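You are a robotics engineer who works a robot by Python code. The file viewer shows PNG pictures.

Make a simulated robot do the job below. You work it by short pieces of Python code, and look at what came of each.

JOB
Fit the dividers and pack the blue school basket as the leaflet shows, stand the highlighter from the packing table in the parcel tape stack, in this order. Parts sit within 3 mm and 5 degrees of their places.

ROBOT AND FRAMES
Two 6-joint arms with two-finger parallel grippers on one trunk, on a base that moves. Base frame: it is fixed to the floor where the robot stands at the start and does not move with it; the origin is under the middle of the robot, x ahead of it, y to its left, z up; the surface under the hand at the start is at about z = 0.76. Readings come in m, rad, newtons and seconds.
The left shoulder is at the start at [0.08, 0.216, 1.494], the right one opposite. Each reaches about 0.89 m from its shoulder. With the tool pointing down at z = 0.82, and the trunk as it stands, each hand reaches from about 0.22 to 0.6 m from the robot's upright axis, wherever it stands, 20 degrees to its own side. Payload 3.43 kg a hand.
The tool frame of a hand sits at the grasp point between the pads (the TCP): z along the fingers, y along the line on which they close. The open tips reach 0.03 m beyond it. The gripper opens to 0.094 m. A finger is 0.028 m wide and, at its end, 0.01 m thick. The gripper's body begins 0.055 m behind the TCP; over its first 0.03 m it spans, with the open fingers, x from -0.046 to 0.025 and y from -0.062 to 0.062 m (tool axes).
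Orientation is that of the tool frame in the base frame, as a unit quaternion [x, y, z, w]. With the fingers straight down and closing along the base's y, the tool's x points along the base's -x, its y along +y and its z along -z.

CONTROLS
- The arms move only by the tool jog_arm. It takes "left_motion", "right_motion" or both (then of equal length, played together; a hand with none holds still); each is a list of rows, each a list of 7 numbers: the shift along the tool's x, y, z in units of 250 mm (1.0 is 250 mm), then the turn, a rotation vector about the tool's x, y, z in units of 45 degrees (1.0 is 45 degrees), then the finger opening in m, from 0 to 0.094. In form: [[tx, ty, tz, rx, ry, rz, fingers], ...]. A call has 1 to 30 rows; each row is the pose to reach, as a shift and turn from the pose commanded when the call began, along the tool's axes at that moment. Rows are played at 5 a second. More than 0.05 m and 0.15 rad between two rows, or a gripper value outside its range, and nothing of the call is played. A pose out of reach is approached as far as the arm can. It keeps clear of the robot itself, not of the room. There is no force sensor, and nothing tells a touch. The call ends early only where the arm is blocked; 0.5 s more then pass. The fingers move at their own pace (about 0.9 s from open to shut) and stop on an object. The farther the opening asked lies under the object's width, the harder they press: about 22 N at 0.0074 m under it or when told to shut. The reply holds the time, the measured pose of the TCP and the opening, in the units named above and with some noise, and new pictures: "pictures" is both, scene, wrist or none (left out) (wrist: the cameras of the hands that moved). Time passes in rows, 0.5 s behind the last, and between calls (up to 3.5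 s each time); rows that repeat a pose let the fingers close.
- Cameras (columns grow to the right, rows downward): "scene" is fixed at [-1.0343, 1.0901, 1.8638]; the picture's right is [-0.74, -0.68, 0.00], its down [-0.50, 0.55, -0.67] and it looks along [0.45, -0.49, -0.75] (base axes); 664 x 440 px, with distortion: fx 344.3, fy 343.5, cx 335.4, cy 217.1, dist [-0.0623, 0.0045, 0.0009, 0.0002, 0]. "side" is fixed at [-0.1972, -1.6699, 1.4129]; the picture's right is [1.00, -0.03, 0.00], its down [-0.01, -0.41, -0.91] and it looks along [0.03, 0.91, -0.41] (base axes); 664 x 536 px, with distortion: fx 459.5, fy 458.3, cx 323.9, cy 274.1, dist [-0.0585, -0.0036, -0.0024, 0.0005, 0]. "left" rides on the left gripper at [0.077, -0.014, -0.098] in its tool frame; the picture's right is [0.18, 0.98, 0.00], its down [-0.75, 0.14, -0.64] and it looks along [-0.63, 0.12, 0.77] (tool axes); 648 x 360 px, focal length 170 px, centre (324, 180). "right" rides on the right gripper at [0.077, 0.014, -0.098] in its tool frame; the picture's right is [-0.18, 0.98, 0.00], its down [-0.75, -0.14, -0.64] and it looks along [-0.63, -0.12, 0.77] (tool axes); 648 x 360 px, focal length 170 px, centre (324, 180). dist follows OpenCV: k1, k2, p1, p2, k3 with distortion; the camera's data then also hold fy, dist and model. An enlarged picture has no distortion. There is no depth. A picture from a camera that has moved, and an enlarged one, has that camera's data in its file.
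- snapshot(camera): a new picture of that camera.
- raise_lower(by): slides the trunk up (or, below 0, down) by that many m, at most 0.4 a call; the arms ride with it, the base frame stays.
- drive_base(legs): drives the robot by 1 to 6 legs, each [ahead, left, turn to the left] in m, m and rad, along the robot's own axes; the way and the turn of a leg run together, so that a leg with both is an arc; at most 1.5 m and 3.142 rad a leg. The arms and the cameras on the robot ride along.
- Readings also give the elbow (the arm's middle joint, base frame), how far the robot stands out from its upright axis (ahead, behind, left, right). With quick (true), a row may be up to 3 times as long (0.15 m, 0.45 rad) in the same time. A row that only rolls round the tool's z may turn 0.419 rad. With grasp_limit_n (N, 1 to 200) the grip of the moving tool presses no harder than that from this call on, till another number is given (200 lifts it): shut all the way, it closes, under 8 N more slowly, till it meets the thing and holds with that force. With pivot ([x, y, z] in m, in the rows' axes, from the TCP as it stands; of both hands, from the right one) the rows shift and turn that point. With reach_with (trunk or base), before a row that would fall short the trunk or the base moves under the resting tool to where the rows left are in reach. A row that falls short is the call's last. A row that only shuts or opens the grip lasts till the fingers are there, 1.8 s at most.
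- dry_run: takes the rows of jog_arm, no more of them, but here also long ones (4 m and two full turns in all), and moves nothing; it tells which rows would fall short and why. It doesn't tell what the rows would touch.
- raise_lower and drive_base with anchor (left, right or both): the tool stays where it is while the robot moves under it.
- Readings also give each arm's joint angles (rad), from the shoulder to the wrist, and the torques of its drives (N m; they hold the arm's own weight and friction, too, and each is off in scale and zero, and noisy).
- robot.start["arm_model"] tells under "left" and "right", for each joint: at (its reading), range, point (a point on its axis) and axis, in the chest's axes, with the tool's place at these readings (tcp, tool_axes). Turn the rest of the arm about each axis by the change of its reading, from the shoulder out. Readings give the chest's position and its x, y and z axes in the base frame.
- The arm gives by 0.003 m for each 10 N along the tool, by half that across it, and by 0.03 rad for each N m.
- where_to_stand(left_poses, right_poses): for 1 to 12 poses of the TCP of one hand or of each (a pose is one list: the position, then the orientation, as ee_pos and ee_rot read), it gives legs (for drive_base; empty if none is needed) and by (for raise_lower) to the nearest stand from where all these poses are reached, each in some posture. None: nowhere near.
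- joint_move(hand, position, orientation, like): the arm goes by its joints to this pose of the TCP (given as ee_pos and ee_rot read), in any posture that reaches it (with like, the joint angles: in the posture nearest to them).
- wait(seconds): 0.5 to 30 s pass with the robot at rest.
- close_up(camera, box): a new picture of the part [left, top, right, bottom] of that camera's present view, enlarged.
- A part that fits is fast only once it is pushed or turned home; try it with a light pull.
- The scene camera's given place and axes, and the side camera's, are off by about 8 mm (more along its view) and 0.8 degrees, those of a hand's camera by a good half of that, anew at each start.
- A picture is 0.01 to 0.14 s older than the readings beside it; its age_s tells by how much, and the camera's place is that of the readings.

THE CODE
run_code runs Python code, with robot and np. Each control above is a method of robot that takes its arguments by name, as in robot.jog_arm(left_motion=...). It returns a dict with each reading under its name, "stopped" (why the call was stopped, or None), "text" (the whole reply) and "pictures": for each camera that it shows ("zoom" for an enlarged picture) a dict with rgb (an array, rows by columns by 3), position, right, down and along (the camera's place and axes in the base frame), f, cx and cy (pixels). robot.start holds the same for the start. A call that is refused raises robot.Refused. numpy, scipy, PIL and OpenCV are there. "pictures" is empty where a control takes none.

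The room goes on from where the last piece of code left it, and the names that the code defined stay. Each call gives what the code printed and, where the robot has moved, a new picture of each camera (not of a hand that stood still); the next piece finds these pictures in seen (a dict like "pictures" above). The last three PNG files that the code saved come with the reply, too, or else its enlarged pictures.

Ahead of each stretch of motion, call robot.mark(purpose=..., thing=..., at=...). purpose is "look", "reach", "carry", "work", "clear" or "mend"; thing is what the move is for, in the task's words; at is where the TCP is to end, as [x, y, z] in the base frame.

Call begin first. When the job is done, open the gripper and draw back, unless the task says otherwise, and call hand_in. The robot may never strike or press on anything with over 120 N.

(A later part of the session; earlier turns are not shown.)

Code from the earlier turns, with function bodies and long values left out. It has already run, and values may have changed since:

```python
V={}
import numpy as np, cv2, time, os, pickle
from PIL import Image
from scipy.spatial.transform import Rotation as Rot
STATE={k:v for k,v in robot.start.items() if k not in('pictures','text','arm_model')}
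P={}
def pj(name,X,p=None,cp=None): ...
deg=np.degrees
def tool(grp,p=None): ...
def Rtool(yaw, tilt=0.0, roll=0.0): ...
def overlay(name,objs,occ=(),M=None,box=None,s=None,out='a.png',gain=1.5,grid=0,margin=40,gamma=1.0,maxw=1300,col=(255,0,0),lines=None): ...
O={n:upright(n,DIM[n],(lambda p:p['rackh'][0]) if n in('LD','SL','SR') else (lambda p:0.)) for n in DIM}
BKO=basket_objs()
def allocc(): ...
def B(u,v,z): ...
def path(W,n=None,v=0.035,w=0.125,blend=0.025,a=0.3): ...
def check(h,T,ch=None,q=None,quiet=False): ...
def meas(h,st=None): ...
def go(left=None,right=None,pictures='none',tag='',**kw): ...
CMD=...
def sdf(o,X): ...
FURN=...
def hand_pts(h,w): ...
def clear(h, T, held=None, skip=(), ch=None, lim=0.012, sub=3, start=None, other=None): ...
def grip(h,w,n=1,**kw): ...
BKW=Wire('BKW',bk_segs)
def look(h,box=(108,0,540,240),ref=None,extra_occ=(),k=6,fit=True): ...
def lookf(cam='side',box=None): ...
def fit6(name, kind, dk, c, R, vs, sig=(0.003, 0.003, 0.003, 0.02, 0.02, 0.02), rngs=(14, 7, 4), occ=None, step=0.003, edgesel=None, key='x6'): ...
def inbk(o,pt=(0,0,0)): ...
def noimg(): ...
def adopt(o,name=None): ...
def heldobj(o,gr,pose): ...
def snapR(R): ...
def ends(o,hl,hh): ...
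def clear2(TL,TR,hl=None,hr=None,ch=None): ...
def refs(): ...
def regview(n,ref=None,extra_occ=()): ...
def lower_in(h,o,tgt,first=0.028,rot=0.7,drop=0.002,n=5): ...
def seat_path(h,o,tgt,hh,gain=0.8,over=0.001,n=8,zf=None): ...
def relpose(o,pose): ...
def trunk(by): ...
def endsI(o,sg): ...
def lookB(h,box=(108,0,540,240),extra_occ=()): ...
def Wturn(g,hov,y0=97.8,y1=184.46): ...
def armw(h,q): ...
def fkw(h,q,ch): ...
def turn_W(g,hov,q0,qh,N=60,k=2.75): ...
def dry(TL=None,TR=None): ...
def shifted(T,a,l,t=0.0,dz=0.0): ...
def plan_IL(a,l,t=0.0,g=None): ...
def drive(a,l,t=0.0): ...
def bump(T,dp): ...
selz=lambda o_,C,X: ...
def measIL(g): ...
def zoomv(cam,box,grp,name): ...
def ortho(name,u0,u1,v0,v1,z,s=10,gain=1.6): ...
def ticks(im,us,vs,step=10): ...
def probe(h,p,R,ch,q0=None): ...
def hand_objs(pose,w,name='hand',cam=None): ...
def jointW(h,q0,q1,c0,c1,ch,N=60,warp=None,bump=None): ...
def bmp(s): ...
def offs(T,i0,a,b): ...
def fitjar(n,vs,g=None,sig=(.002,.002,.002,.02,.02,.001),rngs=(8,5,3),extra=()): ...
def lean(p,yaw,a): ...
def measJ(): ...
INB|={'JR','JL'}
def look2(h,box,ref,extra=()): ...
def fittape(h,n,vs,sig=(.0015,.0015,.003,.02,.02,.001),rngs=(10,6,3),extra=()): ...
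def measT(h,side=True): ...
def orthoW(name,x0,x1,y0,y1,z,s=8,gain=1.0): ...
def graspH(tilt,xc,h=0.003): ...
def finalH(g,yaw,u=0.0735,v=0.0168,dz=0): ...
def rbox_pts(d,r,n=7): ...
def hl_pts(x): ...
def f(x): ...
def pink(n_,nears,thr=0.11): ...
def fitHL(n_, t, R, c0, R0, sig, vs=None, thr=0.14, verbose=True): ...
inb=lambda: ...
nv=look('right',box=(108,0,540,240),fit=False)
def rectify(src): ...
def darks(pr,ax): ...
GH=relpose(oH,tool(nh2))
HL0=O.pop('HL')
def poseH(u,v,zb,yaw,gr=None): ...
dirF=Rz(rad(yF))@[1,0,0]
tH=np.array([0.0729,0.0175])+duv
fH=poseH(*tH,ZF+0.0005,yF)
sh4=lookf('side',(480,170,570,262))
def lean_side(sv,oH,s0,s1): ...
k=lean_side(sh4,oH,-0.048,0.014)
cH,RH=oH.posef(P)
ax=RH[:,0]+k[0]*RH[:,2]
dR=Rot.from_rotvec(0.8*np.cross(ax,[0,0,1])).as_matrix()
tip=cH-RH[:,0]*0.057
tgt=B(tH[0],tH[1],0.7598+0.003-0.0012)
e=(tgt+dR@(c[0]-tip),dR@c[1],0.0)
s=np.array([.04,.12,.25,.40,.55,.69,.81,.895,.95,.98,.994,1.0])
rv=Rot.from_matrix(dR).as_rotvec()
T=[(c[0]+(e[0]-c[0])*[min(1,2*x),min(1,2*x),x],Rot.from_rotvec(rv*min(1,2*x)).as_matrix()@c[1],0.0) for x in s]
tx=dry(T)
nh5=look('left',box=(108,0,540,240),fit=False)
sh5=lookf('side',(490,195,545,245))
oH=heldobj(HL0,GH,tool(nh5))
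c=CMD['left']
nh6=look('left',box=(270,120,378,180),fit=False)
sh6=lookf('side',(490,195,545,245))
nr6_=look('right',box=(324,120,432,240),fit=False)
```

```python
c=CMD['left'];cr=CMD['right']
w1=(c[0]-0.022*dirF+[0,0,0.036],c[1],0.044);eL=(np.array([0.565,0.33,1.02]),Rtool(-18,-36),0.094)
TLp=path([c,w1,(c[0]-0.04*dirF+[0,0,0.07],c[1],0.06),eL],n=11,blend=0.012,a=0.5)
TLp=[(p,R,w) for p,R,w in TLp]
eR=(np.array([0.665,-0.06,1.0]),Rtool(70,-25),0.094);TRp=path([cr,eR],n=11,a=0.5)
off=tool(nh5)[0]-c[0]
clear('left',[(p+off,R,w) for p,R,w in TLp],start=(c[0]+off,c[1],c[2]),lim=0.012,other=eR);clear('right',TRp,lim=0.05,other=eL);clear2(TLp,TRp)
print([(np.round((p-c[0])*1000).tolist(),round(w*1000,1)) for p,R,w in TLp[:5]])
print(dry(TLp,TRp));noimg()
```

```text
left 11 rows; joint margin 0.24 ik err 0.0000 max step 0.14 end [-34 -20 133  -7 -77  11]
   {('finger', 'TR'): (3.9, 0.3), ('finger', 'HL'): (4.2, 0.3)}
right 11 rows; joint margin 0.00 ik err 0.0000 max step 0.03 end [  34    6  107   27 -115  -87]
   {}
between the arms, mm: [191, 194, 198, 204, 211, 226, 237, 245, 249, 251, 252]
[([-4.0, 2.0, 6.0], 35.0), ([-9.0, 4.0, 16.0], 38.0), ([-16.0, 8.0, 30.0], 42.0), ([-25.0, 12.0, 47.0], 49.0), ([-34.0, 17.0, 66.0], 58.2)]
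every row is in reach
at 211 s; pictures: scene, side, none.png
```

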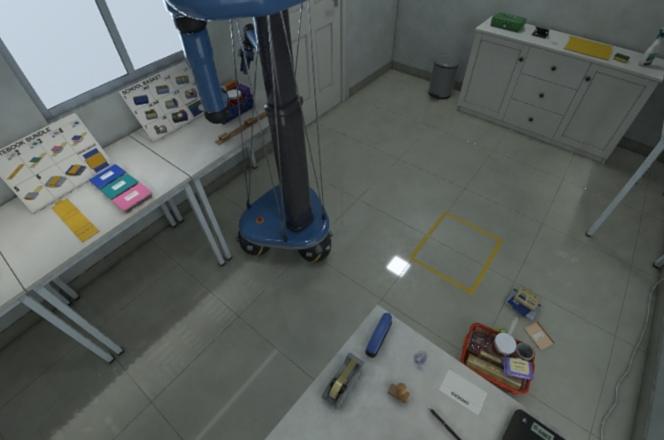

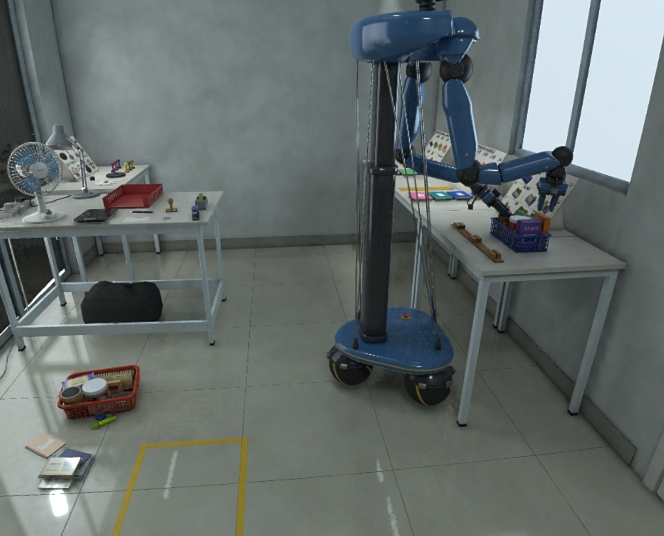

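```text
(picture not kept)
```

```python
eR=(np.array([0.68,-0.075,0.98]),Rtool(62,-30),0.094);TRp=[cr]*4+path([cr,eR],n=7,a=0.5);check('right',TRp)
tx=dry(TLp,TRp);print(tx);assert 'every' in tx
robot.mark(purpose='clear',thing='highlighter',at=[float(x) for x in eL[0]])
go(left=TLp,right=TRp,tag='final')
fl=look('left',box=(108,0,540,180),fit=False);fr=look('right',box=(216,0,540,240),fit=False);fs=lookf('side',(480,180,570,262));fc=lookf('scene',(185,75,280,150))
regview(fl,ref=refs()+inb());regview(fr,ref=refs()+inb())
overlay(fl,[BKW,O['HL']]+inb(),occ=allocc(),out='a.png',gain=1.5);overlay(fs,[BKW,O['HL']]+inb(),occ=allocc(),out='b.png',gain=1.4);overlay(fr,[BKW,O['HL']]+inb(),occ=allocc(),out='c.png',gain=1.4)
```

```text
right 11 rows; joint margin 0.11 ik err 0.0000 max step 0.06 end [  37    7  102   32 -108  -84]
every row is in reach
left t 213.4 pos [0.5659, 0.3282, 1.0179] err [ 0.9 -1.8 -2.1] [ 0.2  4.6 -2.7] w 0.0939 chest z 1.4485
right t 213.4 pos [0.6802, -0.0767, 0.978] err [ 0.2 -1.7 -2. ] [ 2.3 -3.4 -3.2] w 0.0941 chest z 1.4485
>> left joints allow a turn about the tool's z of: [3.142, -2.793]
>> right joints allow a turn about the tool's z of: [4.363, -1.396]
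L133 cam-vs-ee [ 0.2 -1.1 -0. ] [1.1 1.2 1.5]
R134 cam-vs-ee [0.1 1.3 1.1] [-3.3  2.8  1.9]
L133 pts 644 med px 0.80 vw [-0.8 -1.3  0.8 -1.3 -1.4  0.4] tool-cmd [ 0.2 -3.6 -1.4] [-0.5  3.9 -1.6]
R134 pts 408 med px 0.83 vw [ 1.7  0.3 -0.5 -0.4  3.3  1.6] tool-cmd [ 1.9 -0.8 -1.9] [ 0.2  1.2 -0.7]
at 213 s; pictures: scene, right, left, side, a.png, b.png, c.png
```

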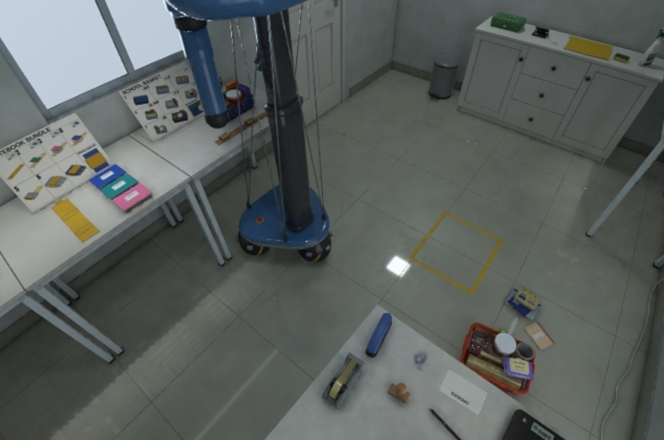

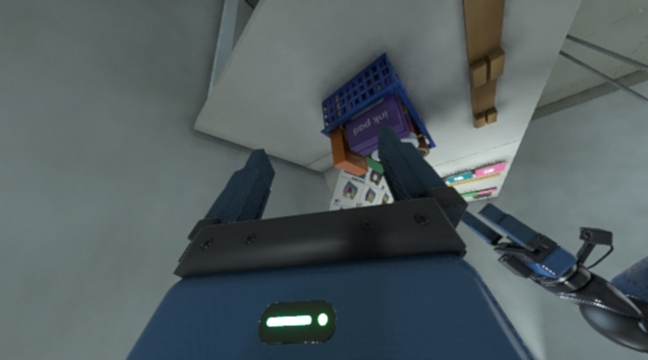

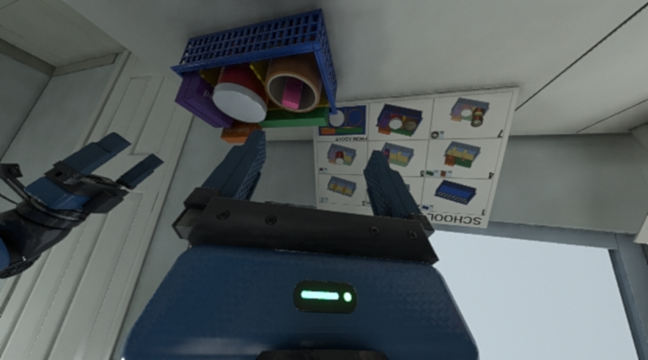

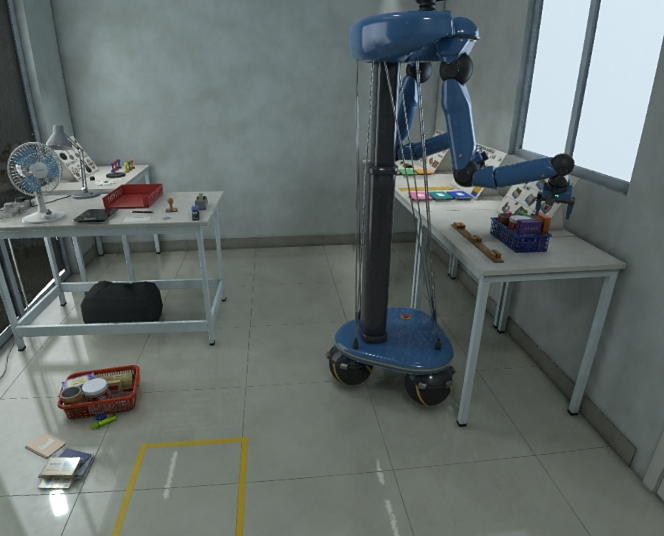

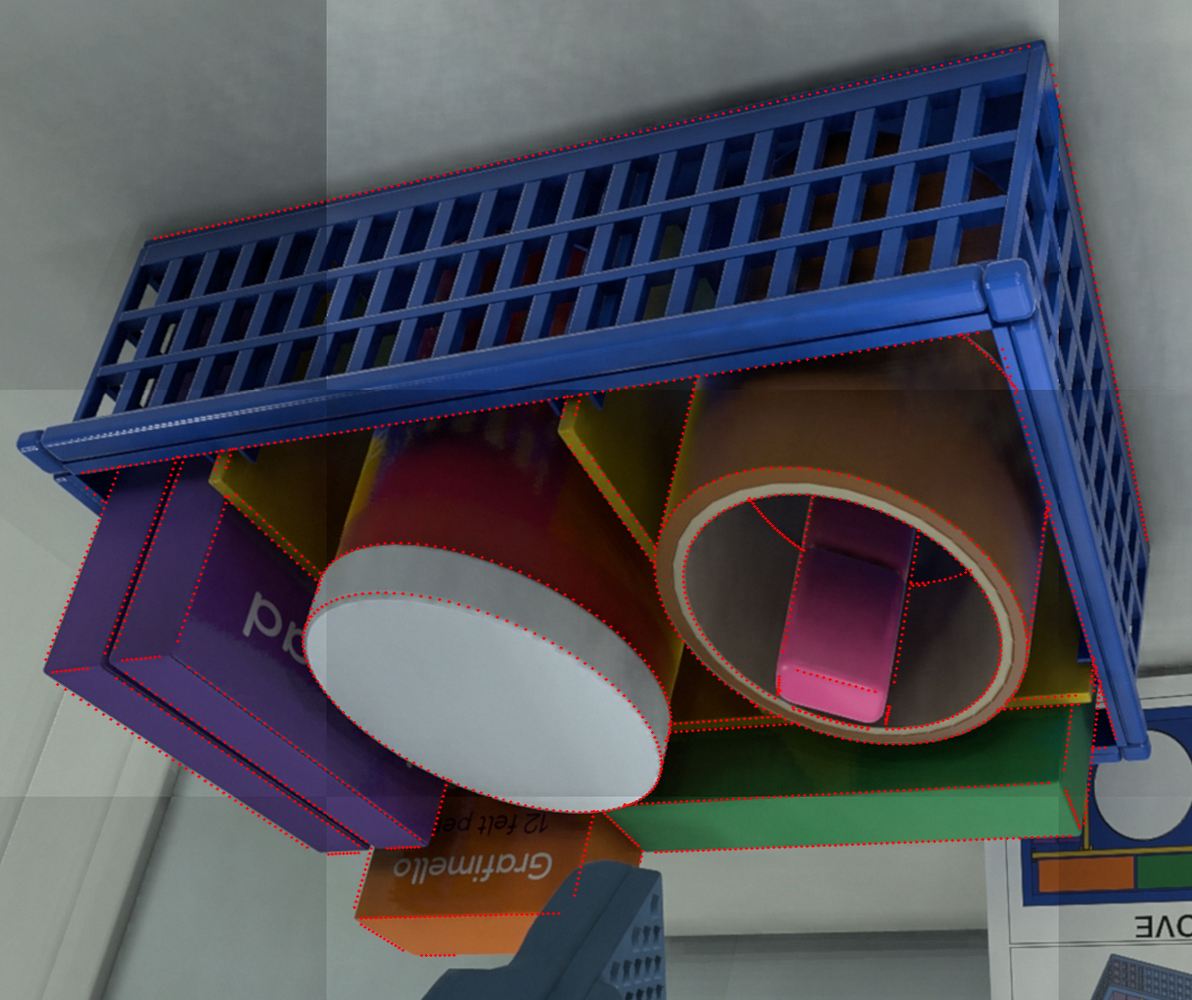

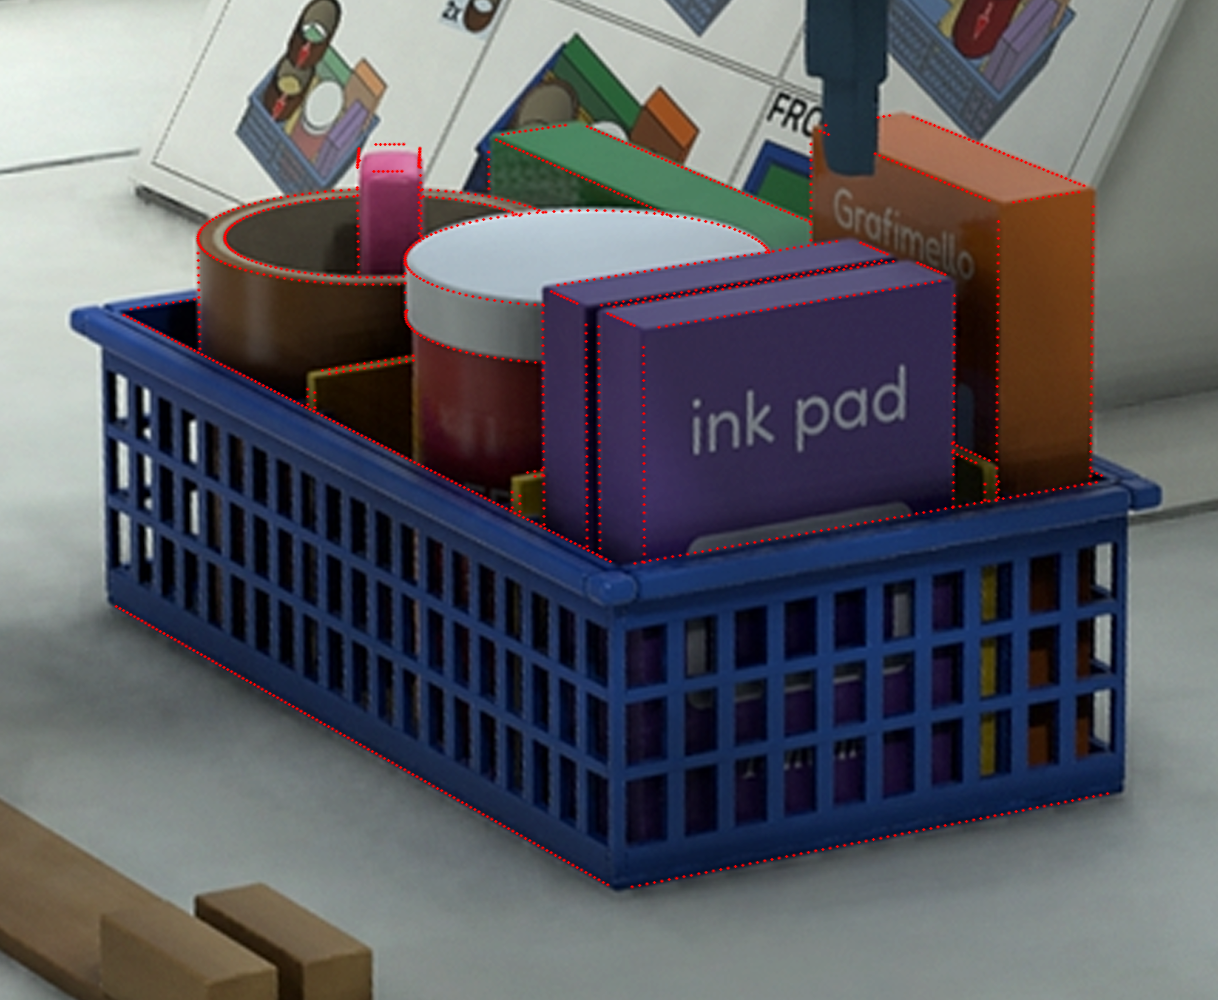

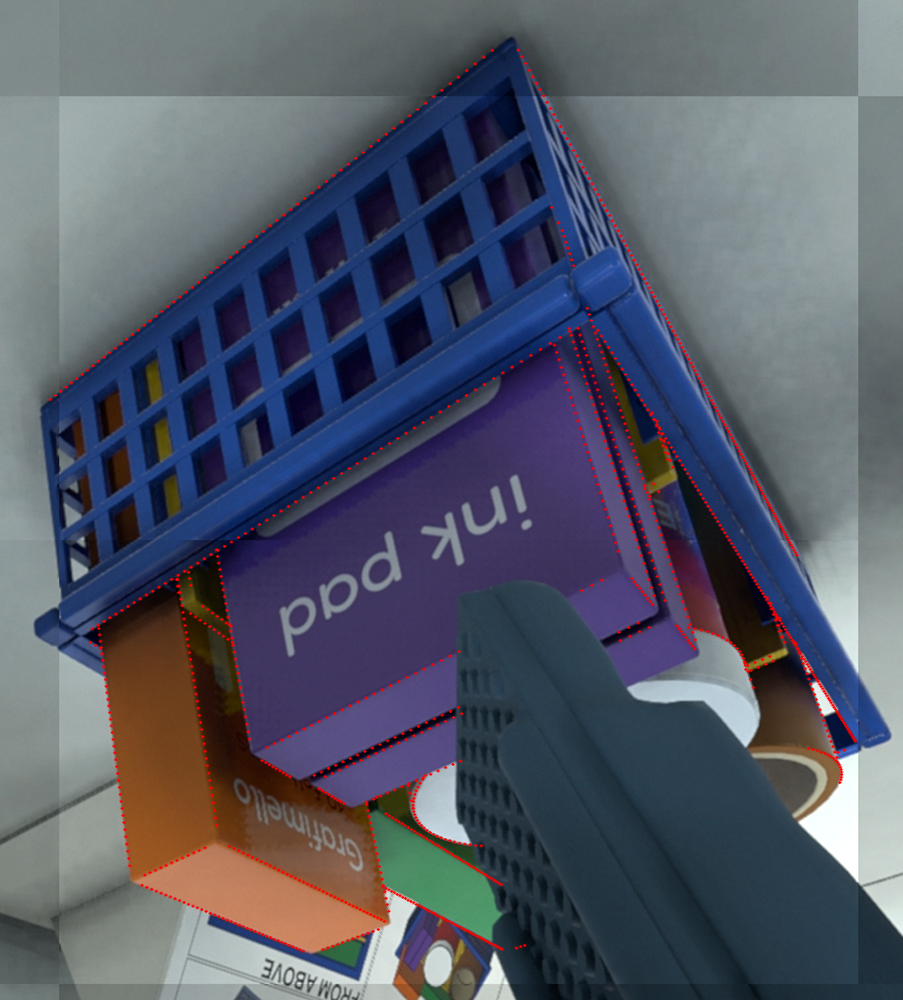

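```python
tg={'NB':(42.4,-49.8,'dNB'),'PB':(-75.3,-49.8,'dPB'),'IR':(-110,17,'dI'),'IL':(-88.5,17,'dI'),'JL':(-25.1,16.9,'dJL'),'TR':(74,16.9,'dT')}
import io,contextlib
for k,(u,v,dk) in tg.items():
    cc,RR=O[k].posef(P);ax_=np.abs(RR[2])>0.9;sig=list(np.where(ax_,0.0005,0.002))+list(np.where(ax_,0.02 if O[k].kind=='box' else 0.001,0.003))
    with contextlib.redirect_stdout(io.StringIO()): o_,M=fit6(k,O[k].kind,dk,cc,RR,[fl,fr,fs],sig=sig,rngs=(6,4,3),occ=allocc())
    p=inbk(o_);Ro=o_.posef(P)[1];print(k,p.round(1),'off mm %.1f'%np.hypot(p[0]-u,p[1]-v),'deg %.1f'%deg(Rot.from_matrix(Ro@snapR(Ro).T).magnitude()))
print('clear of things, mm:',{h:round(min(sdf(o_,meas(h)[0]+np.vstack(hand_pts(h,0.094))@meas(h)[1].T).min() for o_ in list(O.values())+BKO+FURN)*1000) for h in CMD})
a0=robot.start['pictures'];n0={c_:robot.snapshot(camera=c_)['pictures'][c_]['rgb'] for c_ in('scene','side')}
Image.fromarray(np.vstack([np.hstack([a0[c_]['rgb'],n0[c_]]) for c_ in('scene','side')])).save('a.png')
```

```text
NB [ 41.3 -48.   54.9] off mm 2.2 deg 0.6
PB [-74.8 -50.8  72. ] off mm 1.1 deg 0.3
IR [-109.7   16.8   64.9] off mm 0.4 deg 0.6
IL [-86.8  18.1  65. ] off mm 2.0 deg 0.3
JL [-24.8  16.7 109.3] off mm 0.3 deg 0.1
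TR [73.1 18.  74.7] off mm 1.4 deg 0.1
clear of things, mm: {'right': 105, 'left': 143}
at 213 s; pictures: a.png
```

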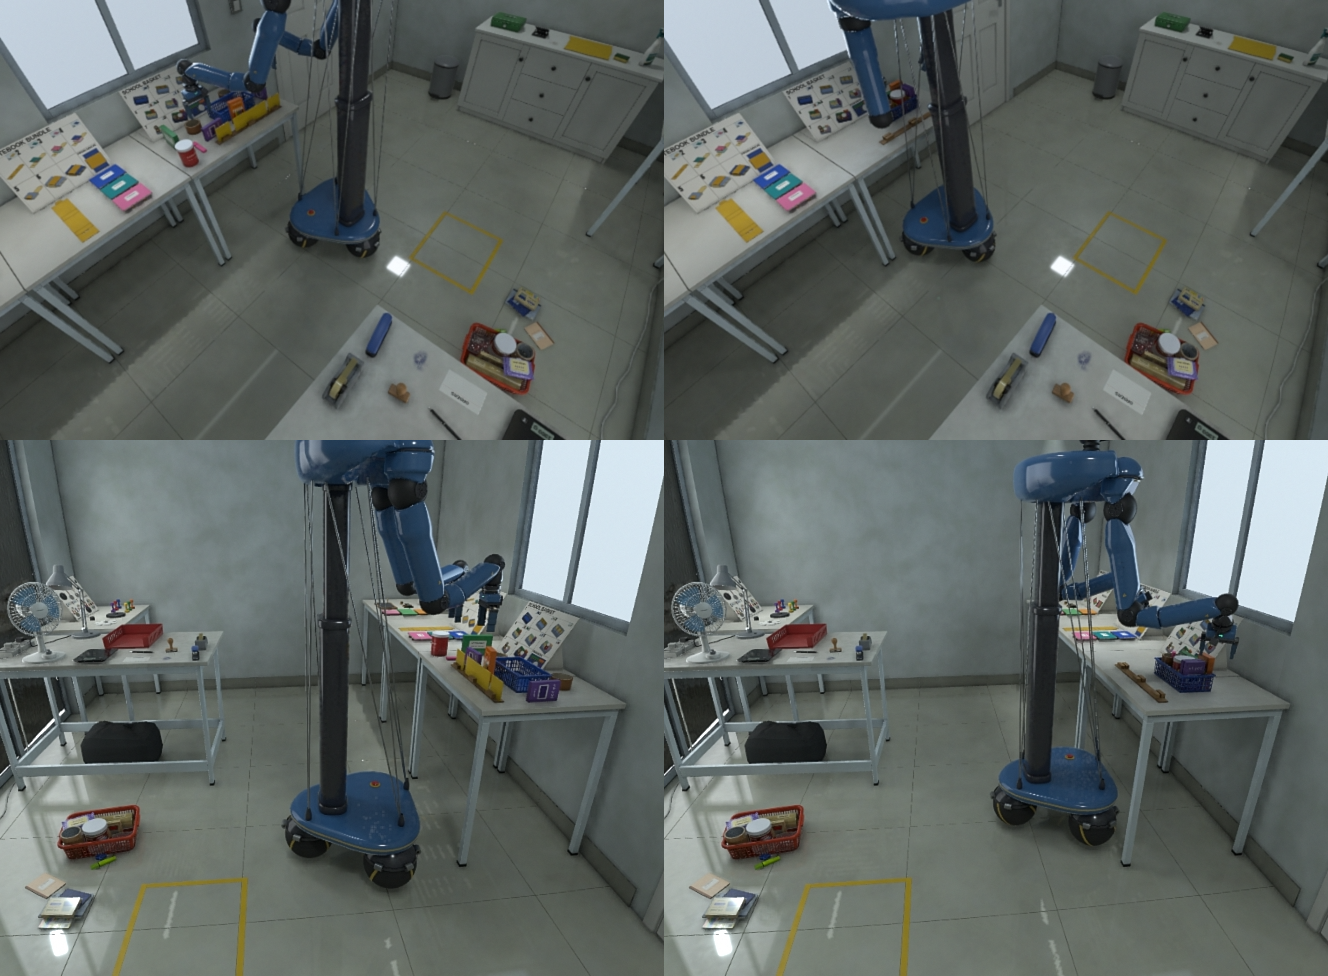

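Request:
hand_in()

```text
Handed in.
```

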